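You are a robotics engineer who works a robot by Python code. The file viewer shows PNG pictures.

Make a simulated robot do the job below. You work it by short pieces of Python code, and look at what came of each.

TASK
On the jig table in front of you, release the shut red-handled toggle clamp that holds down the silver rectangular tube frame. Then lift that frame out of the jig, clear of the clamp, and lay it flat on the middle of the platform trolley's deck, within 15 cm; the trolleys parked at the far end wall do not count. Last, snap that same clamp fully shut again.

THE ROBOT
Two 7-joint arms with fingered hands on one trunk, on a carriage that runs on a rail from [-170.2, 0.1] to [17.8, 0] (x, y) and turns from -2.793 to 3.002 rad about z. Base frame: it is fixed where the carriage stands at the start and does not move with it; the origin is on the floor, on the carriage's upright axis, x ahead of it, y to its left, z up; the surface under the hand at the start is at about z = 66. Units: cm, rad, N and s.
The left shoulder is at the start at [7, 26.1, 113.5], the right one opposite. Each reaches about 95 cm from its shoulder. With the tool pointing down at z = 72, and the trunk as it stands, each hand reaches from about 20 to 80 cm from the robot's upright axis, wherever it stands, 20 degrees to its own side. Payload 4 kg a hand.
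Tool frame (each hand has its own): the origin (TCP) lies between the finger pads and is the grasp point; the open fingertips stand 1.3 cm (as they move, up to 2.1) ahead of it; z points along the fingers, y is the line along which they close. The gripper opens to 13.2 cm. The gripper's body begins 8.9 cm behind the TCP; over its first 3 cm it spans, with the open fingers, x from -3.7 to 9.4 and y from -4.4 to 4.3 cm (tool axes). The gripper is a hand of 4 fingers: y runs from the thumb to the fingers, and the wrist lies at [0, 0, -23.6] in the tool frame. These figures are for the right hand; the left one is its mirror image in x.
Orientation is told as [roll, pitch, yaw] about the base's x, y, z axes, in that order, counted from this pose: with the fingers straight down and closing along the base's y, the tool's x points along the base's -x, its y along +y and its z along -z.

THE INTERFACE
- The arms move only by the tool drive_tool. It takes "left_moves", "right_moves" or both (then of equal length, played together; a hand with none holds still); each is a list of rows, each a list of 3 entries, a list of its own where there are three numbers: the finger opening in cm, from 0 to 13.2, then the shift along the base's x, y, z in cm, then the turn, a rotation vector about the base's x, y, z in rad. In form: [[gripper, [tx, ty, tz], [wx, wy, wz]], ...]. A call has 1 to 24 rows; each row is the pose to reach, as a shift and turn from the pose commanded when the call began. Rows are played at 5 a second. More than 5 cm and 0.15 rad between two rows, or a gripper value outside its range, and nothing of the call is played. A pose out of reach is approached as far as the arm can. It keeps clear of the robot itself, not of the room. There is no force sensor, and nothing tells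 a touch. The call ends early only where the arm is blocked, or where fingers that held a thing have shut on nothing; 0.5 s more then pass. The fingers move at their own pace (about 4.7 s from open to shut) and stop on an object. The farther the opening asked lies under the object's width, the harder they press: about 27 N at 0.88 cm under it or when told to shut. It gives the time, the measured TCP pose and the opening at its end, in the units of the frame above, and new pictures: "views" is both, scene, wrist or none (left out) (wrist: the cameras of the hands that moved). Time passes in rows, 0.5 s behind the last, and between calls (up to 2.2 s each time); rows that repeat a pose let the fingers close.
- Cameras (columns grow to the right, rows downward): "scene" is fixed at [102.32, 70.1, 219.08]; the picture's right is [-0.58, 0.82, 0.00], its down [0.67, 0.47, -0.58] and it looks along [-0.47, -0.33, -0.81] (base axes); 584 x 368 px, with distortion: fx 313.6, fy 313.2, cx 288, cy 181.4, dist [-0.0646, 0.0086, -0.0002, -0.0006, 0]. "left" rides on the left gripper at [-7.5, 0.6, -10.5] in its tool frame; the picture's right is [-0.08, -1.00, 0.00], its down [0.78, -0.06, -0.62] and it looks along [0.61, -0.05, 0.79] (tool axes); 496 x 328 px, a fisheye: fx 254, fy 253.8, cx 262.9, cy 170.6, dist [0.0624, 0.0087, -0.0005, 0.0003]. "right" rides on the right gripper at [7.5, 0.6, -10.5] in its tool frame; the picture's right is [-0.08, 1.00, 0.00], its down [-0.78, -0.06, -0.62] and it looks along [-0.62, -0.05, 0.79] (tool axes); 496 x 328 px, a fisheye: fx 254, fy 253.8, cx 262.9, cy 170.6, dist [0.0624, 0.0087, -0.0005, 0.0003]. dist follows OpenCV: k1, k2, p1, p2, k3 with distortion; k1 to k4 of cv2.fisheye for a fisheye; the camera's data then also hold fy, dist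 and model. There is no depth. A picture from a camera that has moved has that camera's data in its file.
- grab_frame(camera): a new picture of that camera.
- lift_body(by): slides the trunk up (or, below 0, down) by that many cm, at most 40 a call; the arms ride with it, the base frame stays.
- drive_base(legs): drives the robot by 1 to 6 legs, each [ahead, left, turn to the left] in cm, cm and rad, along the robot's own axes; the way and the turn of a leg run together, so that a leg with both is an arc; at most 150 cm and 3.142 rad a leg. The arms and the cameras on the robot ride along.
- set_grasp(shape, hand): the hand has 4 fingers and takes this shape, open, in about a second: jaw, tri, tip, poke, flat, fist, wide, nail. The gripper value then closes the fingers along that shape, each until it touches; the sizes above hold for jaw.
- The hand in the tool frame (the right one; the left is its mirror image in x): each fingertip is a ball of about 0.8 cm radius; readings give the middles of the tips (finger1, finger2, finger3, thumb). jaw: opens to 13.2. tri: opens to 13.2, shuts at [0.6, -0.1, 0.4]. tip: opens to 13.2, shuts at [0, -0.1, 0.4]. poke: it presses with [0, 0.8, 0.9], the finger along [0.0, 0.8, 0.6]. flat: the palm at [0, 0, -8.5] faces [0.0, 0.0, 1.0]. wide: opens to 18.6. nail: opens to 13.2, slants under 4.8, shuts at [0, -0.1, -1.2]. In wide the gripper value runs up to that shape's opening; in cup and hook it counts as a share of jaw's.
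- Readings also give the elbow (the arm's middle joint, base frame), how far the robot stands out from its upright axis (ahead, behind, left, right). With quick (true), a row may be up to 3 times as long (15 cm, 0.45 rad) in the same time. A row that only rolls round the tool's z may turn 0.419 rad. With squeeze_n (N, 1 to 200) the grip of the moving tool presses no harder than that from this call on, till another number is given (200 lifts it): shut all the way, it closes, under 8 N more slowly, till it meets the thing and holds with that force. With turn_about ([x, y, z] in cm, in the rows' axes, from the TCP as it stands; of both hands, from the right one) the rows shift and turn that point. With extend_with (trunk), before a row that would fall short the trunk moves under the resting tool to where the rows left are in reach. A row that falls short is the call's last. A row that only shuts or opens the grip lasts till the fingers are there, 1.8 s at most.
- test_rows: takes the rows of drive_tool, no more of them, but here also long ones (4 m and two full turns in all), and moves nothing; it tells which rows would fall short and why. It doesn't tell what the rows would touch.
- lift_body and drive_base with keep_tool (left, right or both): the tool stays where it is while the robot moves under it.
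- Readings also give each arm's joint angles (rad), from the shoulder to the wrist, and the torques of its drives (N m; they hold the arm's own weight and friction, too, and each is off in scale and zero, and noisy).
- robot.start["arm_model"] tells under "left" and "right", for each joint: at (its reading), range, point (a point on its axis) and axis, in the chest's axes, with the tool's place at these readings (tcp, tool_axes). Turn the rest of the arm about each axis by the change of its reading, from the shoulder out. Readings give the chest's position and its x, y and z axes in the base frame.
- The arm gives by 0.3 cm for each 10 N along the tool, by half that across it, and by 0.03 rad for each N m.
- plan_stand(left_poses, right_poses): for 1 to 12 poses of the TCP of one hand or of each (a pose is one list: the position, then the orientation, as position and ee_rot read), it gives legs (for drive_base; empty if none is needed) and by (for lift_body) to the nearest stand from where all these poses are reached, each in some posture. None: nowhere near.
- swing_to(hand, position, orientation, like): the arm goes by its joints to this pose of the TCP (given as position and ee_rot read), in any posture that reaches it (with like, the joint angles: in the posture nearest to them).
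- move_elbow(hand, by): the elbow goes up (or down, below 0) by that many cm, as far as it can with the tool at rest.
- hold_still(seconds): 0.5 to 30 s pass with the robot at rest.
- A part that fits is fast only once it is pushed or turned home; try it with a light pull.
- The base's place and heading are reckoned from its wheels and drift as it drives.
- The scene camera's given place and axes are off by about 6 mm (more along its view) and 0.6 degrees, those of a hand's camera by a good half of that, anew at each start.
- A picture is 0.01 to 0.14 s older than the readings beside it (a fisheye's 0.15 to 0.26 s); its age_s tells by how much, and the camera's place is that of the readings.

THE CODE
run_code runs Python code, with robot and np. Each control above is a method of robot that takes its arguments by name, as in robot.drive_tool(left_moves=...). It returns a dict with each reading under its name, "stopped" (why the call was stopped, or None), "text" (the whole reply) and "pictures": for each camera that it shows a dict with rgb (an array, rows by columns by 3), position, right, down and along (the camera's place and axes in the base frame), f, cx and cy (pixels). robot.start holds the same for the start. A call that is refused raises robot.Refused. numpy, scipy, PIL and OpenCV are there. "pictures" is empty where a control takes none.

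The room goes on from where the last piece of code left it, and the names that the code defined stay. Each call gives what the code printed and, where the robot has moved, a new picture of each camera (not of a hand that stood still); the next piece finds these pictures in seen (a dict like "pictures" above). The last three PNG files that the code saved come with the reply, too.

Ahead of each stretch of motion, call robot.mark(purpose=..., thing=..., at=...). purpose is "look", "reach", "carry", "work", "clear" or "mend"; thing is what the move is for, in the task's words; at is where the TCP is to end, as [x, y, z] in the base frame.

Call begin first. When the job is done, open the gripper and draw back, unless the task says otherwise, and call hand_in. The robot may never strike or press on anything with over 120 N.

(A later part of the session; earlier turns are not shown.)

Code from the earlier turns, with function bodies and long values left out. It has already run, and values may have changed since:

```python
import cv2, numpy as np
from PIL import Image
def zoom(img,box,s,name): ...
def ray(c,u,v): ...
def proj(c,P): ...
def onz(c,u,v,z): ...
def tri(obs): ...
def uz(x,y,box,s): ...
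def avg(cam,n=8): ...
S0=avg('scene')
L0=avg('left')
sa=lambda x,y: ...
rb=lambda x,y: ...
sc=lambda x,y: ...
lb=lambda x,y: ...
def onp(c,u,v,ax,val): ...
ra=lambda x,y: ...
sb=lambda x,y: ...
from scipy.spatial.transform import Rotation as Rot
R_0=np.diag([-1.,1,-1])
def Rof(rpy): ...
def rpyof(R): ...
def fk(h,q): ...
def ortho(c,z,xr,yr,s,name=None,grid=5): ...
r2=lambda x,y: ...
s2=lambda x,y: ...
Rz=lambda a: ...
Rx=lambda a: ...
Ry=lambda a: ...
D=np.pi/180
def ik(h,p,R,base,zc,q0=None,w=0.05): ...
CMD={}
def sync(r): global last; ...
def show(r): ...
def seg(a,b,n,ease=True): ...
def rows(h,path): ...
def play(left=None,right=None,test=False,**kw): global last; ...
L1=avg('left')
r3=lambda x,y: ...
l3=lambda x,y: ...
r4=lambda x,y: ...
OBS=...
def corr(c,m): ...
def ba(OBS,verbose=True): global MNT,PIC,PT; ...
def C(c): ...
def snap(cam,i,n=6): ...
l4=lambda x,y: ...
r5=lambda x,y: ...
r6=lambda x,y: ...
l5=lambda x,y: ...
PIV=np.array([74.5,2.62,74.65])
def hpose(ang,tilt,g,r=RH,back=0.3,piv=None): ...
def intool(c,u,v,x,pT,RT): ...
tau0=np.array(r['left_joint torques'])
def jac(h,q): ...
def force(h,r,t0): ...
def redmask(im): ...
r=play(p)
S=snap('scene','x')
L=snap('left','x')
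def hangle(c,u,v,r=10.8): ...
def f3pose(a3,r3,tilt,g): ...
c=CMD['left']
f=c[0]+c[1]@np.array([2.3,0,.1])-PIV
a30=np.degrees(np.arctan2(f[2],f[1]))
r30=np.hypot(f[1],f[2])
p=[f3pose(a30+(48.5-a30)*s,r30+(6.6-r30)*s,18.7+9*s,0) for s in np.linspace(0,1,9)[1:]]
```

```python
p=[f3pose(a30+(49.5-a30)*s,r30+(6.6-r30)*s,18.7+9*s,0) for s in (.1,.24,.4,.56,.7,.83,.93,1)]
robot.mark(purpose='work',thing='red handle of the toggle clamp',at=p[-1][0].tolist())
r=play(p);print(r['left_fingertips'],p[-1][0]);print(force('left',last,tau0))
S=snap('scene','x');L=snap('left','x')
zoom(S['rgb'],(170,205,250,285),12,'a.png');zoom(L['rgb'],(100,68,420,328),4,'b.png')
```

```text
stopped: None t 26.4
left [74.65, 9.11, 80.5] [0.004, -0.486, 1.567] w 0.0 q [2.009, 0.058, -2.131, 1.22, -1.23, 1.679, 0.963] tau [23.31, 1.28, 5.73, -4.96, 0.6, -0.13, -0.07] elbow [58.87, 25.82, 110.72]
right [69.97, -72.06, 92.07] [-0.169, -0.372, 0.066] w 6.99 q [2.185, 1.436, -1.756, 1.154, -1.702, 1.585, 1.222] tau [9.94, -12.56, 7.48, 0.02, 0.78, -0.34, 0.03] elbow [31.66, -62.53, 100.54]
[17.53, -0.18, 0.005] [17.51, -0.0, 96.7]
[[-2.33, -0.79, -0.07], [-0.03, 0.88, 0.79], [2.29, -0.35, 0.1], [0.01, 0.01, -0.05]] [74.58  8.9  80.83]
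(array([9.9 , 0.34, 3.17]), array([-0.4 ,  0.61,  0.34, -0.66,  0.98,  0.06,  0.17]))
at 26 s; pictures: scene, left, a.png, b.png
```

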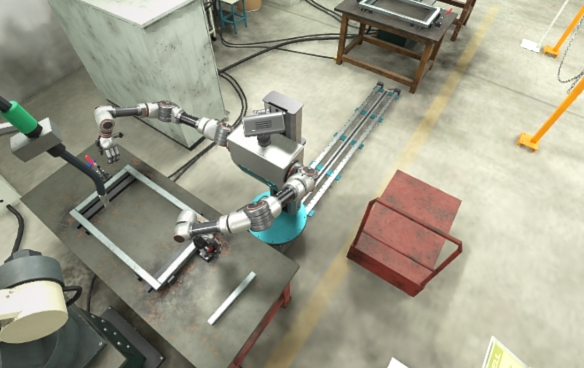

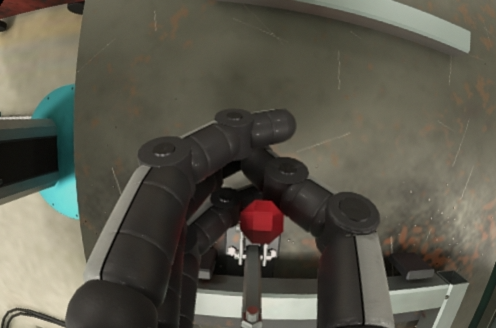

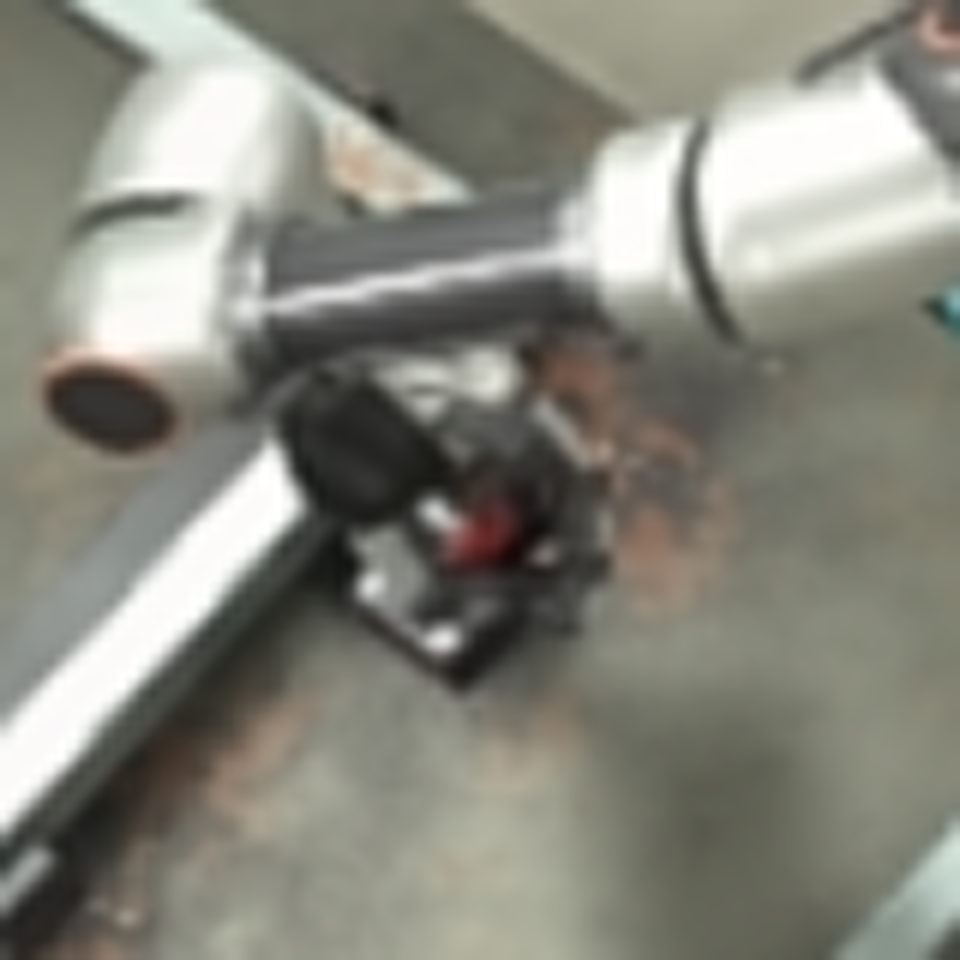

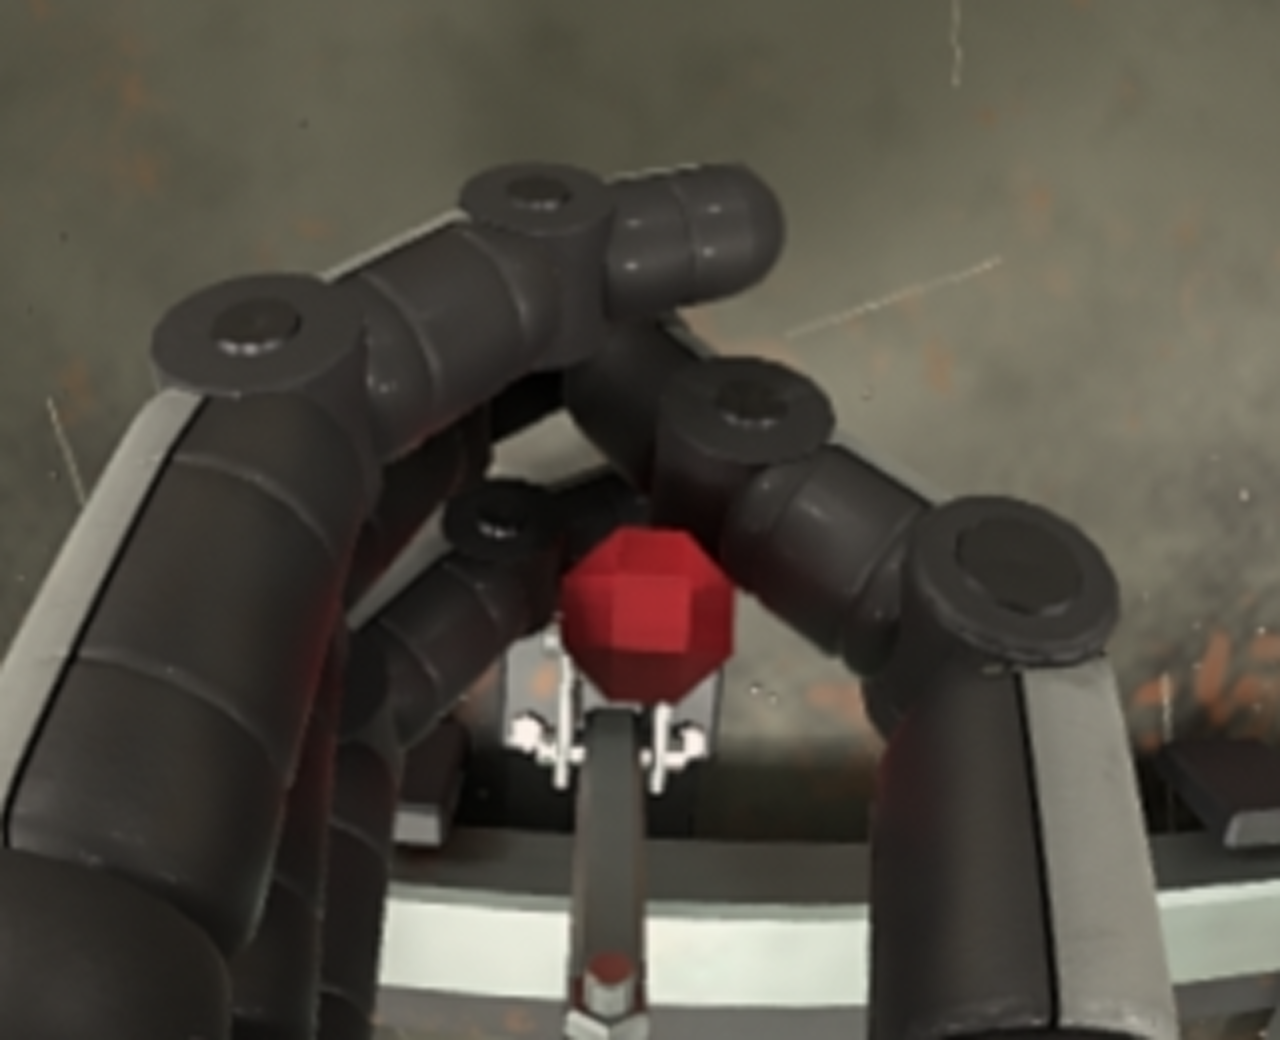

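```python
print(hangle(L,*uz(649,614,(100,68),4)))
print('spindle top',onp(C(L),*uz(608,968,(100,68),4),2,82.1))
for nm in('pinA_n','boltFF'): print(nm,(proj(C(L),PT[nm])[0]-[100,68])*4+1.5)
```

```text
(np.float64(63.25), np.float64(0.6117198332930889))
spindle top [74.51  1.42 82.1 ]
pinA_n [545.9  766.54]
boltFF [688.3  753.67]
at 26 s; pictures: none, as the robot has not moved
```

```python
from scipy.interpolate import PchipInterpolator
def spline(ws,ks):
    # ws: waypoints, ks: row index of each
    P=PchipInterpolator(ks,np.array([w[0] for w in ws],float));R00=ws[0][1]
    V=PchipInterpolator(ks,np.array([Rot.from_matrix(w[1]@R00.T).as_rotvec() for w in ws]))
    return [[P(k),Rot.from_rotvec(V(k)).as_matrix()@R00,float(np.interp(k,ks,[w[2] for w in ws]))] for k in range(1,ks[-1]+1)]
def steps(h,p):
    q=[CMD[h]]+p
    print(h,np.array([np.linalg.norm(b[0]-a[0]) for a,b in zip(q,q[1:])]),np.array([Rot.from_matrix(b[1]@a[1].T).magnitude() for a,b in zip(q,q[1:])]))
def slerp(A,B,s): return Rot.from_rotvec(s*Rot.from_matrix(B@A.T).as_rotvec()).as_matrix()@A
RGL=Rx(4*D)@Ry(-20*D)@Rz(np.pi)@R_0;RGR=Rx(-6*D)@Ry(-21*D)@R_0
GL=np.array([83.3,-7.45,70.6])-0.45*RGL[:,2];GR=np.array([80.0,-77.2,70.65])-0.45*RGR[:,2]
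preL=GL+[0,-.4,6];preR=GR+[0,.6,6]
robot.mark(purpose='clear',thing='red handle of the toggle clamp',at=[74.6,7,89.5])
c=CMD['left'];r=play([[c[0],c[1],5.4]])
c=CMD['left']
pl=spline([c,[np.array([74.6,8.2,85.]),slerp(c[1],RGL,.02),5.4],[np.array([75.2,6.5,89.5]),slerp(c[1],RGL,.16),5.4],[np.array([82.3,-6.8,88.]),slerp(c[1],RGL,.85),5.6],[preL+[0,-.3,4],RGL,5.6],[preL,RGL,5.6]],[0,2,5,14,17,19])
c=CMD['right']
pr=spline([c,[np.array([78.5,-75,86.]),RGR,6],[preR,RGR,5.6]],[0,11,19])
steps('left',pl);steps('right',pr)
t=play(pl,pr,test=True)
```

```text
stopped: None t 27.6
left [74.53, 8.91, 80.75] [0.001, -0.481, 1.573] w 5.28 q [2.011, 0.058, -2.128, 1.218, -1.229, 1.679, 0.963] tau [20.9, 2.87, 3.52, -4.03, 0.38, 0.4, -0.18] elbow [59.11, 25.48, 111.21]
right [69.96, -72.1, 92.05] [-0.169, -0.372, 0.066] w 6.99 q [2.185, 1.436, -1.754, 1.154, -1.702, 1.587, 1.222] tau [10.24, -12.54, 7.62, 0.2, 0.7, -0.33, 0.04] elbow [31.66, -62.53, 100.54]
[17.54, -0.18, 0.005] [17.5, -0.03, 96.7]
left [2.25 1.99 2.01 1.87 1.07 1.09 1.54 1.87 2.06 2.12 2.05 1.86 1.53 1.08
 1.67 2.87 2.69 2.07 1.95] [0.01 0.02 0.05 0.09 0.1  0.11 0.12 0.14 0.14 0.15 0.15 0.14 0.13 0.11
 0.11 0.1  0.04 0.   0.  ]
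right [1.16 1.14 1.12 1.09 1.06 1.02 0.99 0.95 0.91 0.87 0.83 0.87 0.97 1.06
 1.14 1.21 1.27 1.32 1.36] [0.01 0.01 0.01 0.01 0.01 0.01 0.   0.   0.   0.   0.   0.   0.   0.
 0.   0.   0.   0.   0.  ]
every row is in reach
left fingertips at the last pose, as now bent (base frame): [[81.2, -11.3, 75.5], [83.4, -11.3, 76.3], [85.6, -11.5, 77.1], [83.4, -4.4, 76.9]]
right fingertips at the last pose, as now bent (base frame): [[77.9, -72.4, 75.4], [80.1, -72.3, 76.3], [82.2, -72.2, 77.1], [80.0, -81.0, 77.3]]
at 28 s; pictures: scene, left
```

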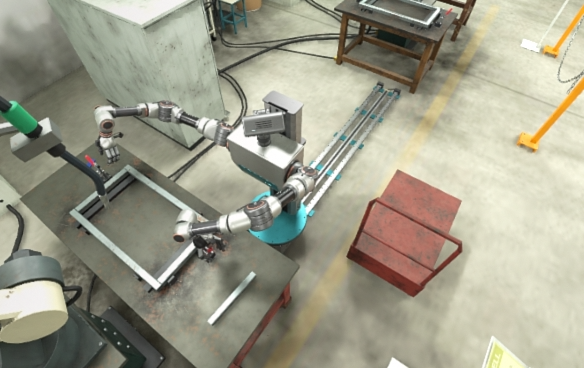

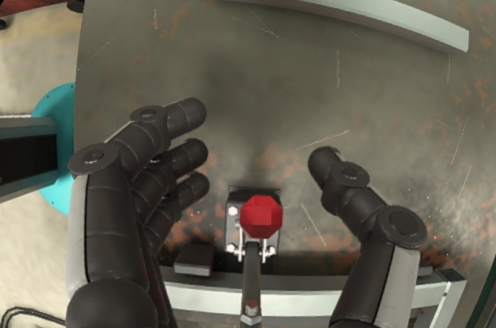

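```python
c=CMD['left']
pl=spline([c,[np.array([74.6,8.2,85.]),slerp(c[1],RGL,.02),5.4],[np.array([75.2,6.5,89.5]),slerp(c[1],RGL,.16),5.4],[np.array([82.3,-6.8,88.]),slerp(c[1],RGL,.85),5.4],[preL+[0,-.3,4],RGL,5.4],[preL,RGL,5.4]],[0,2,5,15,18,20])
pr=spline([CMD['right'],[np.array([78.5,-75,86.]),RGR,6],[preR,RGR,5.6]],[0,12,20])
robot.mark(purpose='reach',thing='silver rectangular tube frame',at=preL.tolist())
r=play(pl,pr)
R4=snap('right','R4');L4=snap('left','L4')
def draw(c,lines,name,s=3):
    im=cv2.resize(c['rgb'],None,fx=s,fy=s,interpolation=cv2.INTER_CUBIC)
    for a,b in lines:
        for u in proj(C(c),np.linspace(a,b,40))*s+(s-1)/2: cv2.circle(im,(int(round(u[0])),int(round(u[1]))),1,(255,0,255),-1)
    Image.fromarray(im).save(name)
def rect(x0,x1,y0,y1,z): 
    P=[(x0,y0,z),(x1,y0,z),(x1,y1,z),(x0,y1,z)];return list(zip(P,P[1:]+P[:1]))
FRM=rect(60.85,102.5,-78.85,-5.8,71.85)+rect(64.15,99.2,-75.55,-9.1,71.85)
draw(R4,FRM,'a.png');draw(L4,FRM,'b.png')
```

```text
stopped: None t 32.1
left [83.09, -8.03, 77.01] [-0.074, 0.351, 3.119] w 5.31 q [1.967, -0.159, -2.196, 1.0, -1.192, 1.134, 2.602] tau [21.83, 4.04, 3.18, -4.8, 0.34, -0.13, -0.18] elbow [58.37, 18.01, 108.89]
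right [79.92, -76.49, 77.08] [-0.111, -0.366, 0.04] w 5.62 q [1.684, 1.169, -1.733, 0.599, -1.377, 1.215, 0.958] tau [14.58, -2.81, 5.9, -1.36, 0.95, -0.37, 0.04] elbow [42.0, -58.83, 97.94]
[17.54, -0.18, 0.005] [17.53, -0.08, 96.52]
at 32 s; pictures: scene, right, left, a.png, b.png
```

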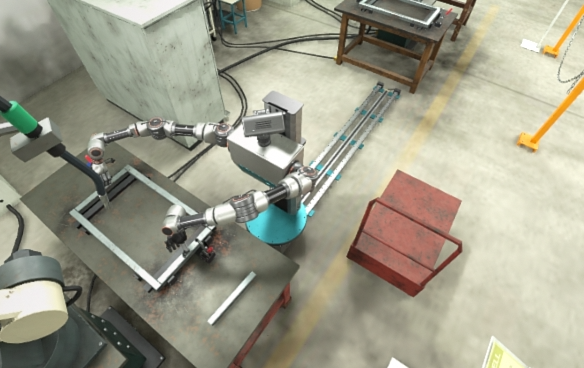

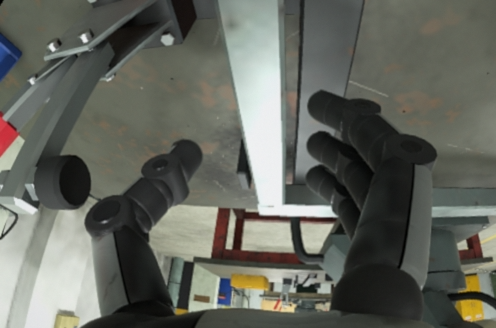

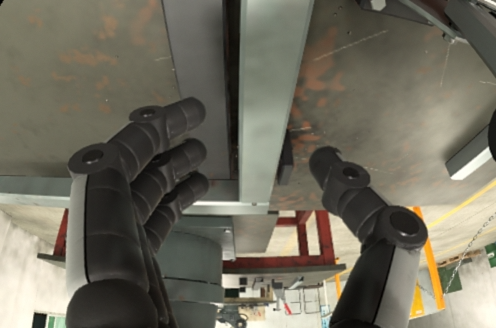

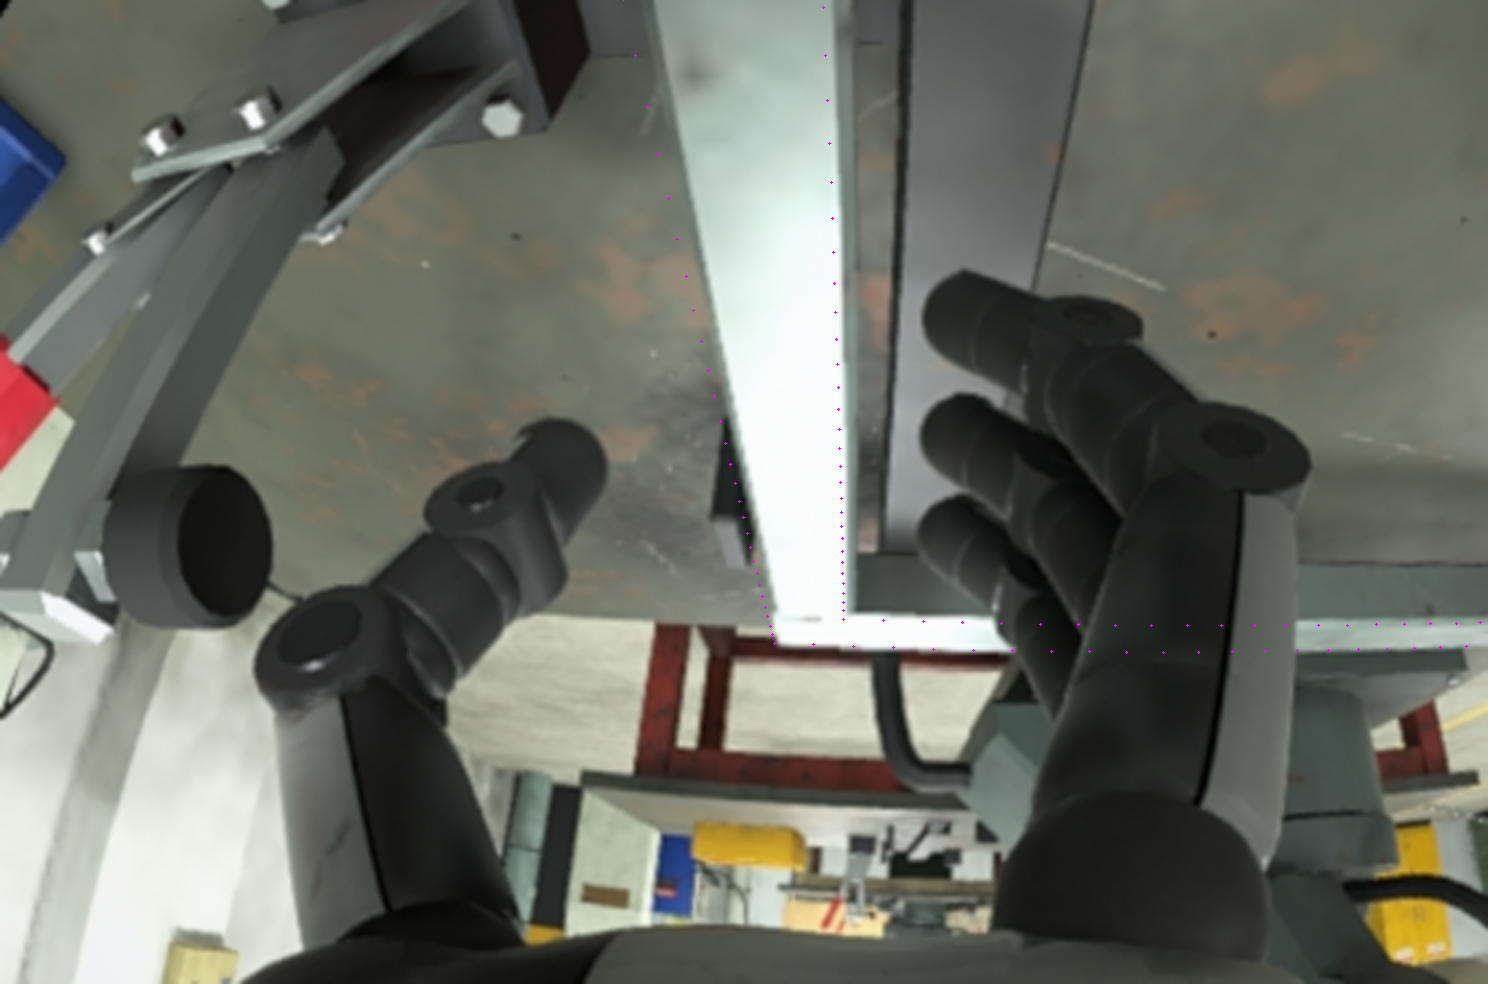

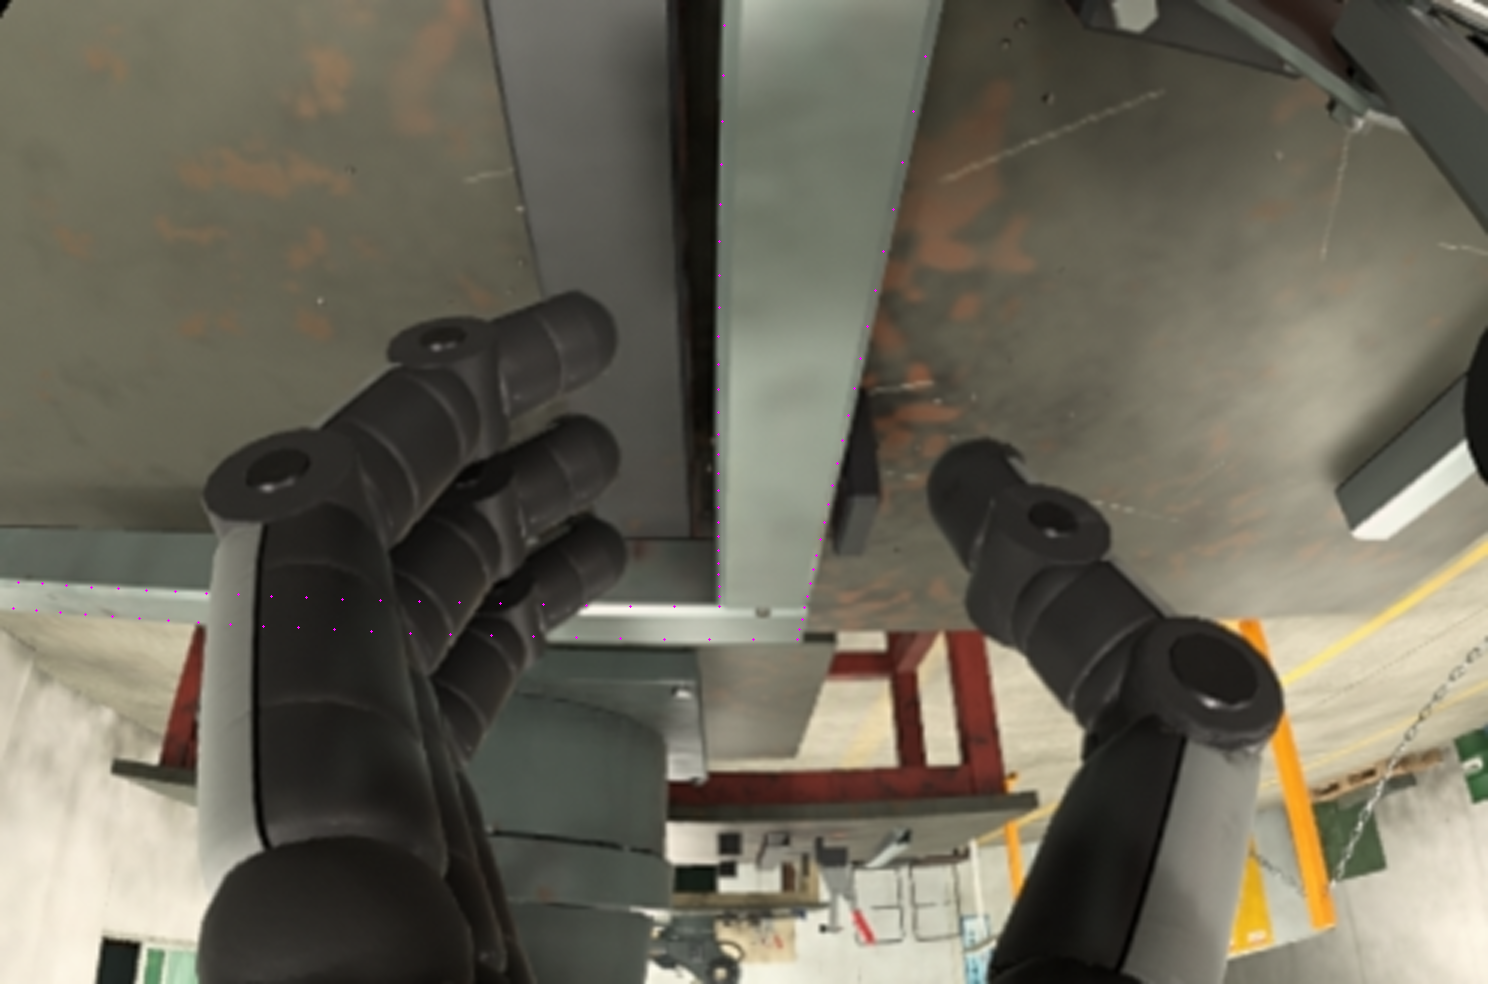

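```python
GL=np.array([83.3,-7.5,70.55])-0.45*RGL[:,2];GR=np.array([80.0,-76.9,70.65])-0.45*RGR[:,2]
robot.mark(purpose='reach',thing='silver rectangular tube frame',at=GL.tolist())
pl=seg(CMD['left'],[GL,RGL,5.4],6)+[[GL,RGL,0.]]
pr=seg(CMD['right'],[GR,RGR,5.6],6)+[[GR,RGR,0.]]
r=play(pl,pr)
def tips(r,h): return np.array(r[h+'_position'])+np.array(r[h+'_fingertips'])@Rof(r[h+'_ee_rot']).T
for h in('left','right'): print(r[h+'_fingertips'],'\n',tips(r,h))
tL=np.array(r['left_joint torques']);tR=np.array(r['right_joint torques']);rg=r
R5=snap('right','R5');L5=snap('left','L5');draw(R5,FRM,'a.png',2);draw(L5,FRM,'b.png',2)
```

```text
stopped: None t 35.4
left [83.3, -7.51, 70.85] [-0.072, 0.35, 3.119] w 3.02 q [1.859, -0.155, -2.192, 1.002, -1.302, 1.084, 2.656] tau [22.44, 3.39, 3.64, -3.88, 0.24, -0.38, -0.09] elbow [59.81, 17.97, 104.98]
right [79.95, -76.8, 71.13] [-0.105, -0.366, 0.038] w 3.06 q [1.532, 1.161, -1.712, 0.574, -1.293, 1.108, 0.92] tau [15.54, 1.88, 5.61, -3.2, 0.57, -0.62, -0.02] elbow [42.16, -58.96, 95.07]
[17.54, -0.18, 0.005] [17.53, -0.08, 96.49]
[[-2.29, 2.07, 0.53], [0.01, 2.12, 0.48], [2.28, 1.92, 0.55], [0.02, -2.64, 0.3]] 
 [[81.34 -9.49 69.43]
 [83.48 -9.59 70.26]
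 [85.63 -9.44 70.99]
 [83.42 -4.86 70.75]]
[[2.27, 2.49, 0.46], [0.05, 2.38, 0.51], [-2.36, 2.33, 0.47], [-0.06, -2.32, 0.27]] 
 [[ 78.   -74.44  69.65]
 [ 80.09 -74.48  70.41]
 [ 82.32 -74.44  71.31]
 [ 80.1  -79.13  71.13]]
at 35 s; pictures: scene, right, left, a.png, b.png
```

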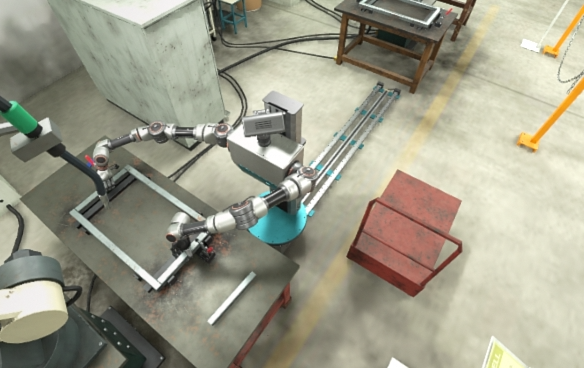

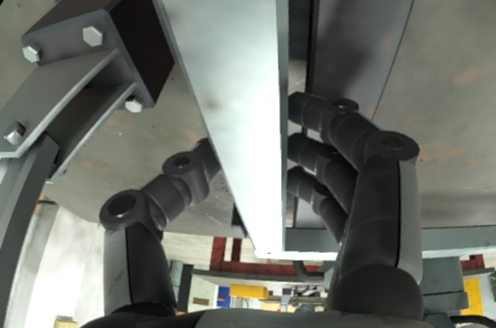

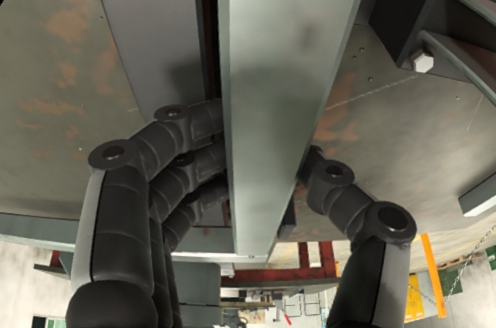

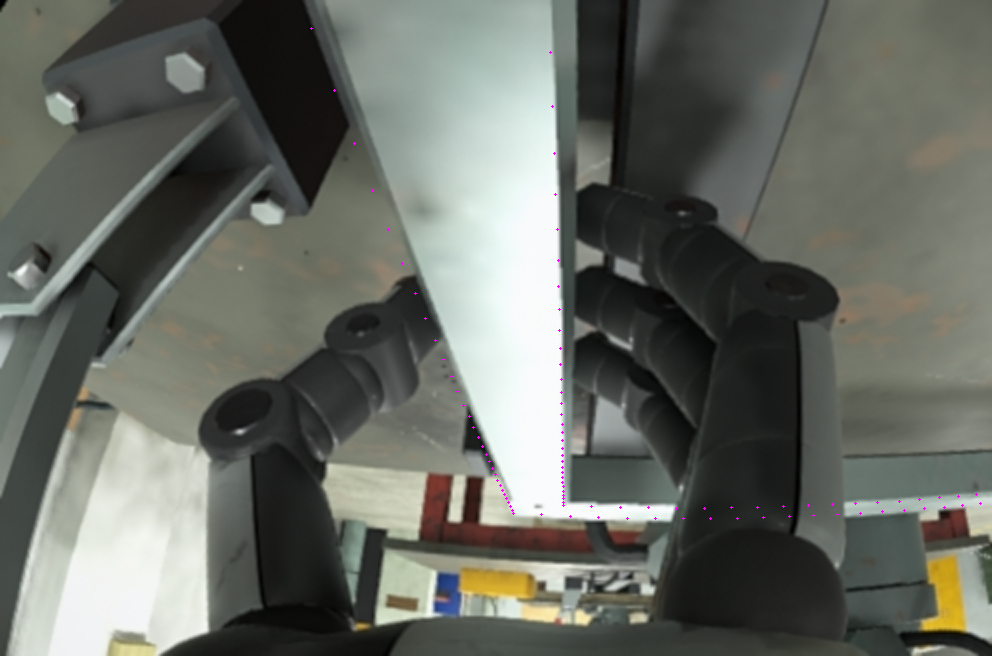

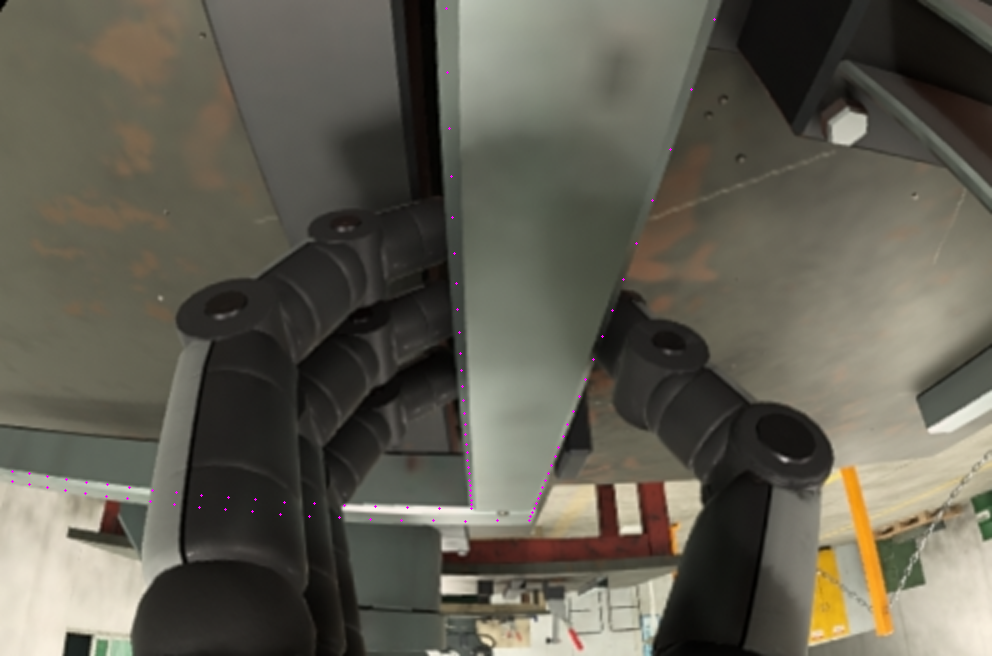

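```python
robot.mark(purpose='carry',thing='silver rectangular tube frame',at=(GL+[0,0,20]).tolist())
zs=[.3,.7,1.2,1.8,2.5]
r=play([[GL+[0,0,z],RGL,0] for z in zs],[[GR+[0,0,z],RGR,0] for z in zs])
print(force('left',r,tL),force('right',r,tR))
for h in('left','right'): print(r[h+'_fingertips'])
def sh(F,d): return [(np.array(a)+d,np.array(b)+d) for a,b in F]
R6=snap('right','R6');L6=snap('left','L6')
draw(R6,sh(FRM,np.array(r['right_position'])-rg['right_position']),'a.png',2);draw(L6,sh(FRM,np.array(r['left_position'])-rg['left_position']),'b.png',2)
```

```text
stopped: None t 37.7
left [83.17, -7.71, 73.58] [-0.069, 0.345, 3.117] w 2.85 q [1.902, -0.136, -2.166, 1.026, -1.285, 1.115, 2.646] tau [30.89, 4.79, 6.94, -8.23, -0.02, -0.36, -0.19] elbow [59.67, 18.65, 106.76]
right [79.7, -76.81, 73.79] [-0.11, -0.363, 0.04] w 2.98 q [1.607, 1.183, -1.714, 0.616, -1.353, 1.155, 0.953] tau [23.39, -1.43, 10.82, -2.26, 2.29, -1.78, -0.01] elbow [41.43, -59.21, 96.7]
[17.53, -0.18, 0.005] [17.8, -0.06, 96.52]
(array([ 1.85, -0.72, 13.96]), array([-0.13, -0.37, -0.02, -0.66,  0.16,  0.7 , -0.1 ])) (array([ 3.15,  2.56, 13.05]), array([-0.04, -0.1 ,  0.16, -0.11, -0.26,  0.15,  0.01]))
[[-2.28, 2.26, 0.49], [0.01, 2.12, 0.48], [2.31, 2.12, 0.61], [0.02, -2.64, 0.3]]
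[[2.27, 2.49, 0.46], [-0.02, 2.27, 0.5], [-2.3, 2.2, 0.46], [-0.06, -2.32, 0.27]]
at 38 s; pictures: scene, right, left, a.png, b.png
```

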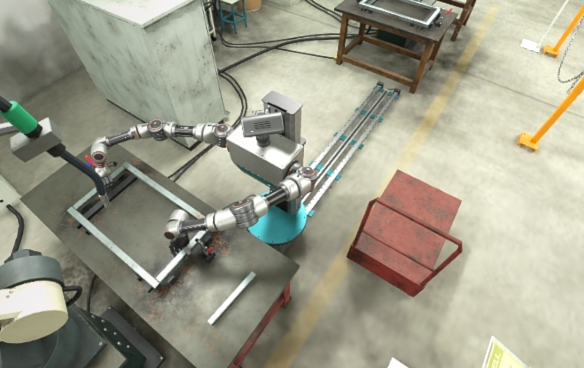

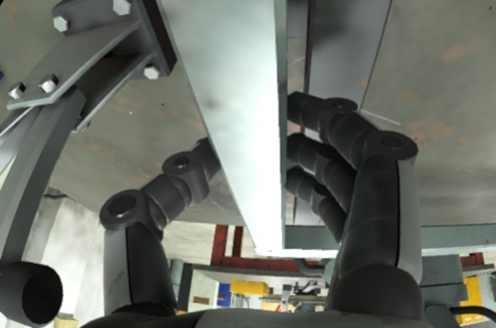

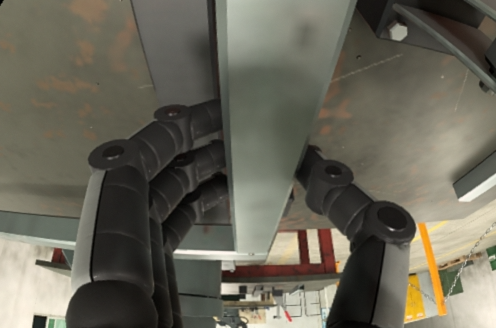

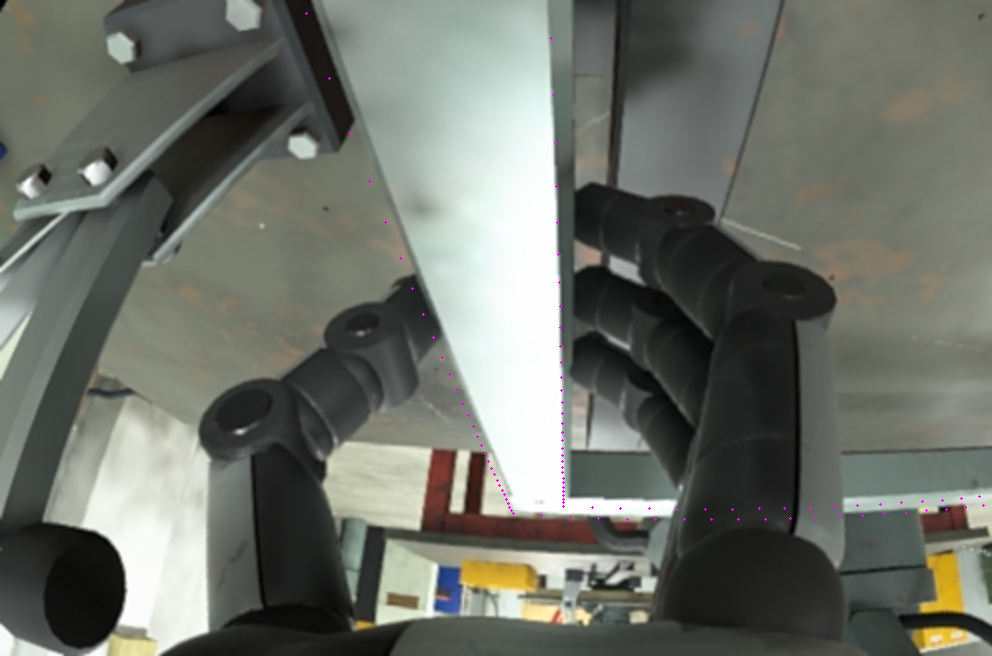

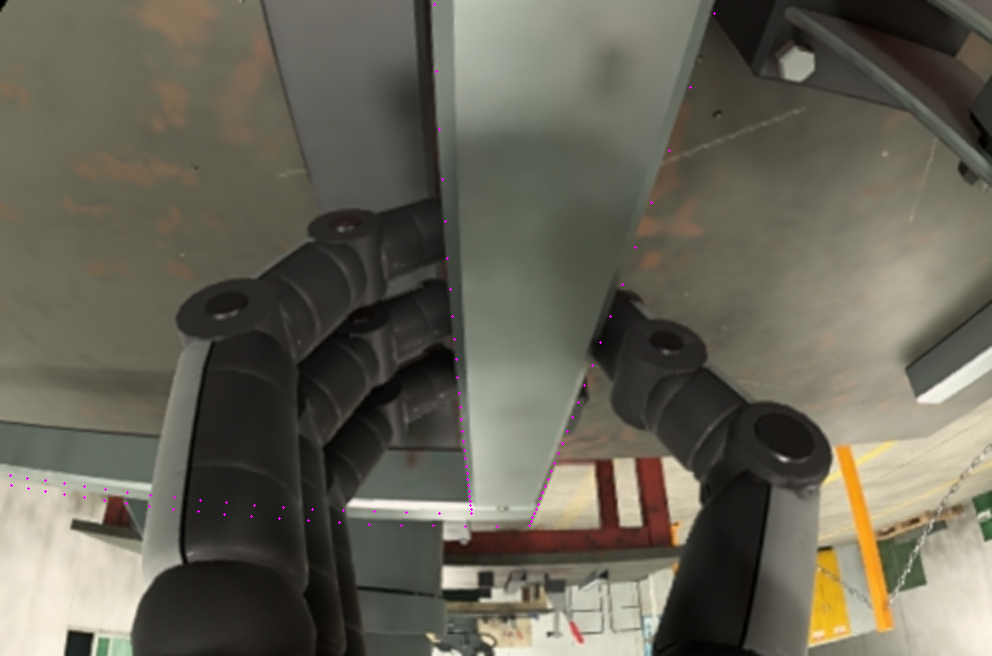

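```python
r=robot.lift_body(by=28);last=r;show(r)
dz=r['chest position'][2]-96.52
for h in CMD: CMD[h][0]=CMD[h][0]+[0,0,dz]
OBS['hTR']=[sc(345,292),lb(470,733)];OBS['hTL']=[sc(843,556),lb(108,668)]
OBS['xbarR']=[sc(250,483),lb(574,494)];OBS['upR0']=[sc(206,572),lb(613,400)];OBS['kneeR']=[sc(302,316),lb(511,686)]
ba(OBS,False)
for k in('hTR','hTL','xbarR','upR0','kneeR','deckFR','deckBR','deckFRb'): print(k,PT[k])
for z in (29,31): print([onz(C(S0),*sc(*p)[1:],z) for p in [(192,572),(465,117),(850,303),(622,825)]])
print('cabinet',onz(C(S0),224,118,0),onz(C(S0),107,99,0))
zoom(L0['rgb'],(120,100,230,255),8,'a.png');zoom(L1['rgb'],(120,125,230,285),8,'b.png');zoom(S0['rgb'],(340,160,470,305),8,'c.png')
```

```text
stopped: None t 41.9
left [83.27, -7.71, 101.32] [-0.069, 0.345, 3.117] w 2.88 q [1.894, -0.133, -2.149, 1.023, -1.302, 1.124, 2.648] tau [31.6, 4.76, 7.2, -7.92, -0.04, -0.46, -0.13] elbow [59.8, 18.73, 134.28]
right [79.94, -76.84, 101.64] [-0.11, -0.363, 0.038] w 2.99 q [1.642, 1.182, -1.791, 0.618, -1.307, 1.141, 0.951] tau [23.94, -2.56, 10.61, -2.87, 2.27, -1.6, 0.03] elbow [41.27, -59.24, 124.93]
[17.54, -0.18, 0.005] [17.95, -0.31, 124.34]
scene [ 0.56  0.08 -0.35] [0.3  0.09 0.58]
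right [ 0.32  0.15 -0.54] [-0.23  0.12 -0.04]
left [ 0.17 -0.01  0.02] [ 0.07  0.01 -0.43]
hTR [ 9.24 59.07 89.18]
hTL [  8.79 101.33  88.31]
xbarR [ 8.86 57.51 53.64]
upR0 [ 9.15 56.98 31.49]
kneeR [ 9.76 56.59 83.94]
deckFR [ 8.83 55.54 29.02]
deckBR [-65.38  55.16  31.  ]
deckFRb [ 9.64 55.19 11.  ]
[array([ 8.79, 55.53, 29.  ]), array([-67.32,  54.87,  29.  ]), array([-67.57, 105.62,  29.  ]), array([  8.8 , 105.31,  29.  ])]
[array([ 9.77, 55.69, 31.  ]), array([-65.53,  55.04,  31.  ]), array([-65.79, 105.25,  31.  ]), array([  9.78, 104.94,  31.  ])]
cabinet [ -55.21 -118.78    0.  ] [  -5.77 -247.79    0.  ]
at 42 s; pictures: scene, right, left, a.png, b.png, c.png
```

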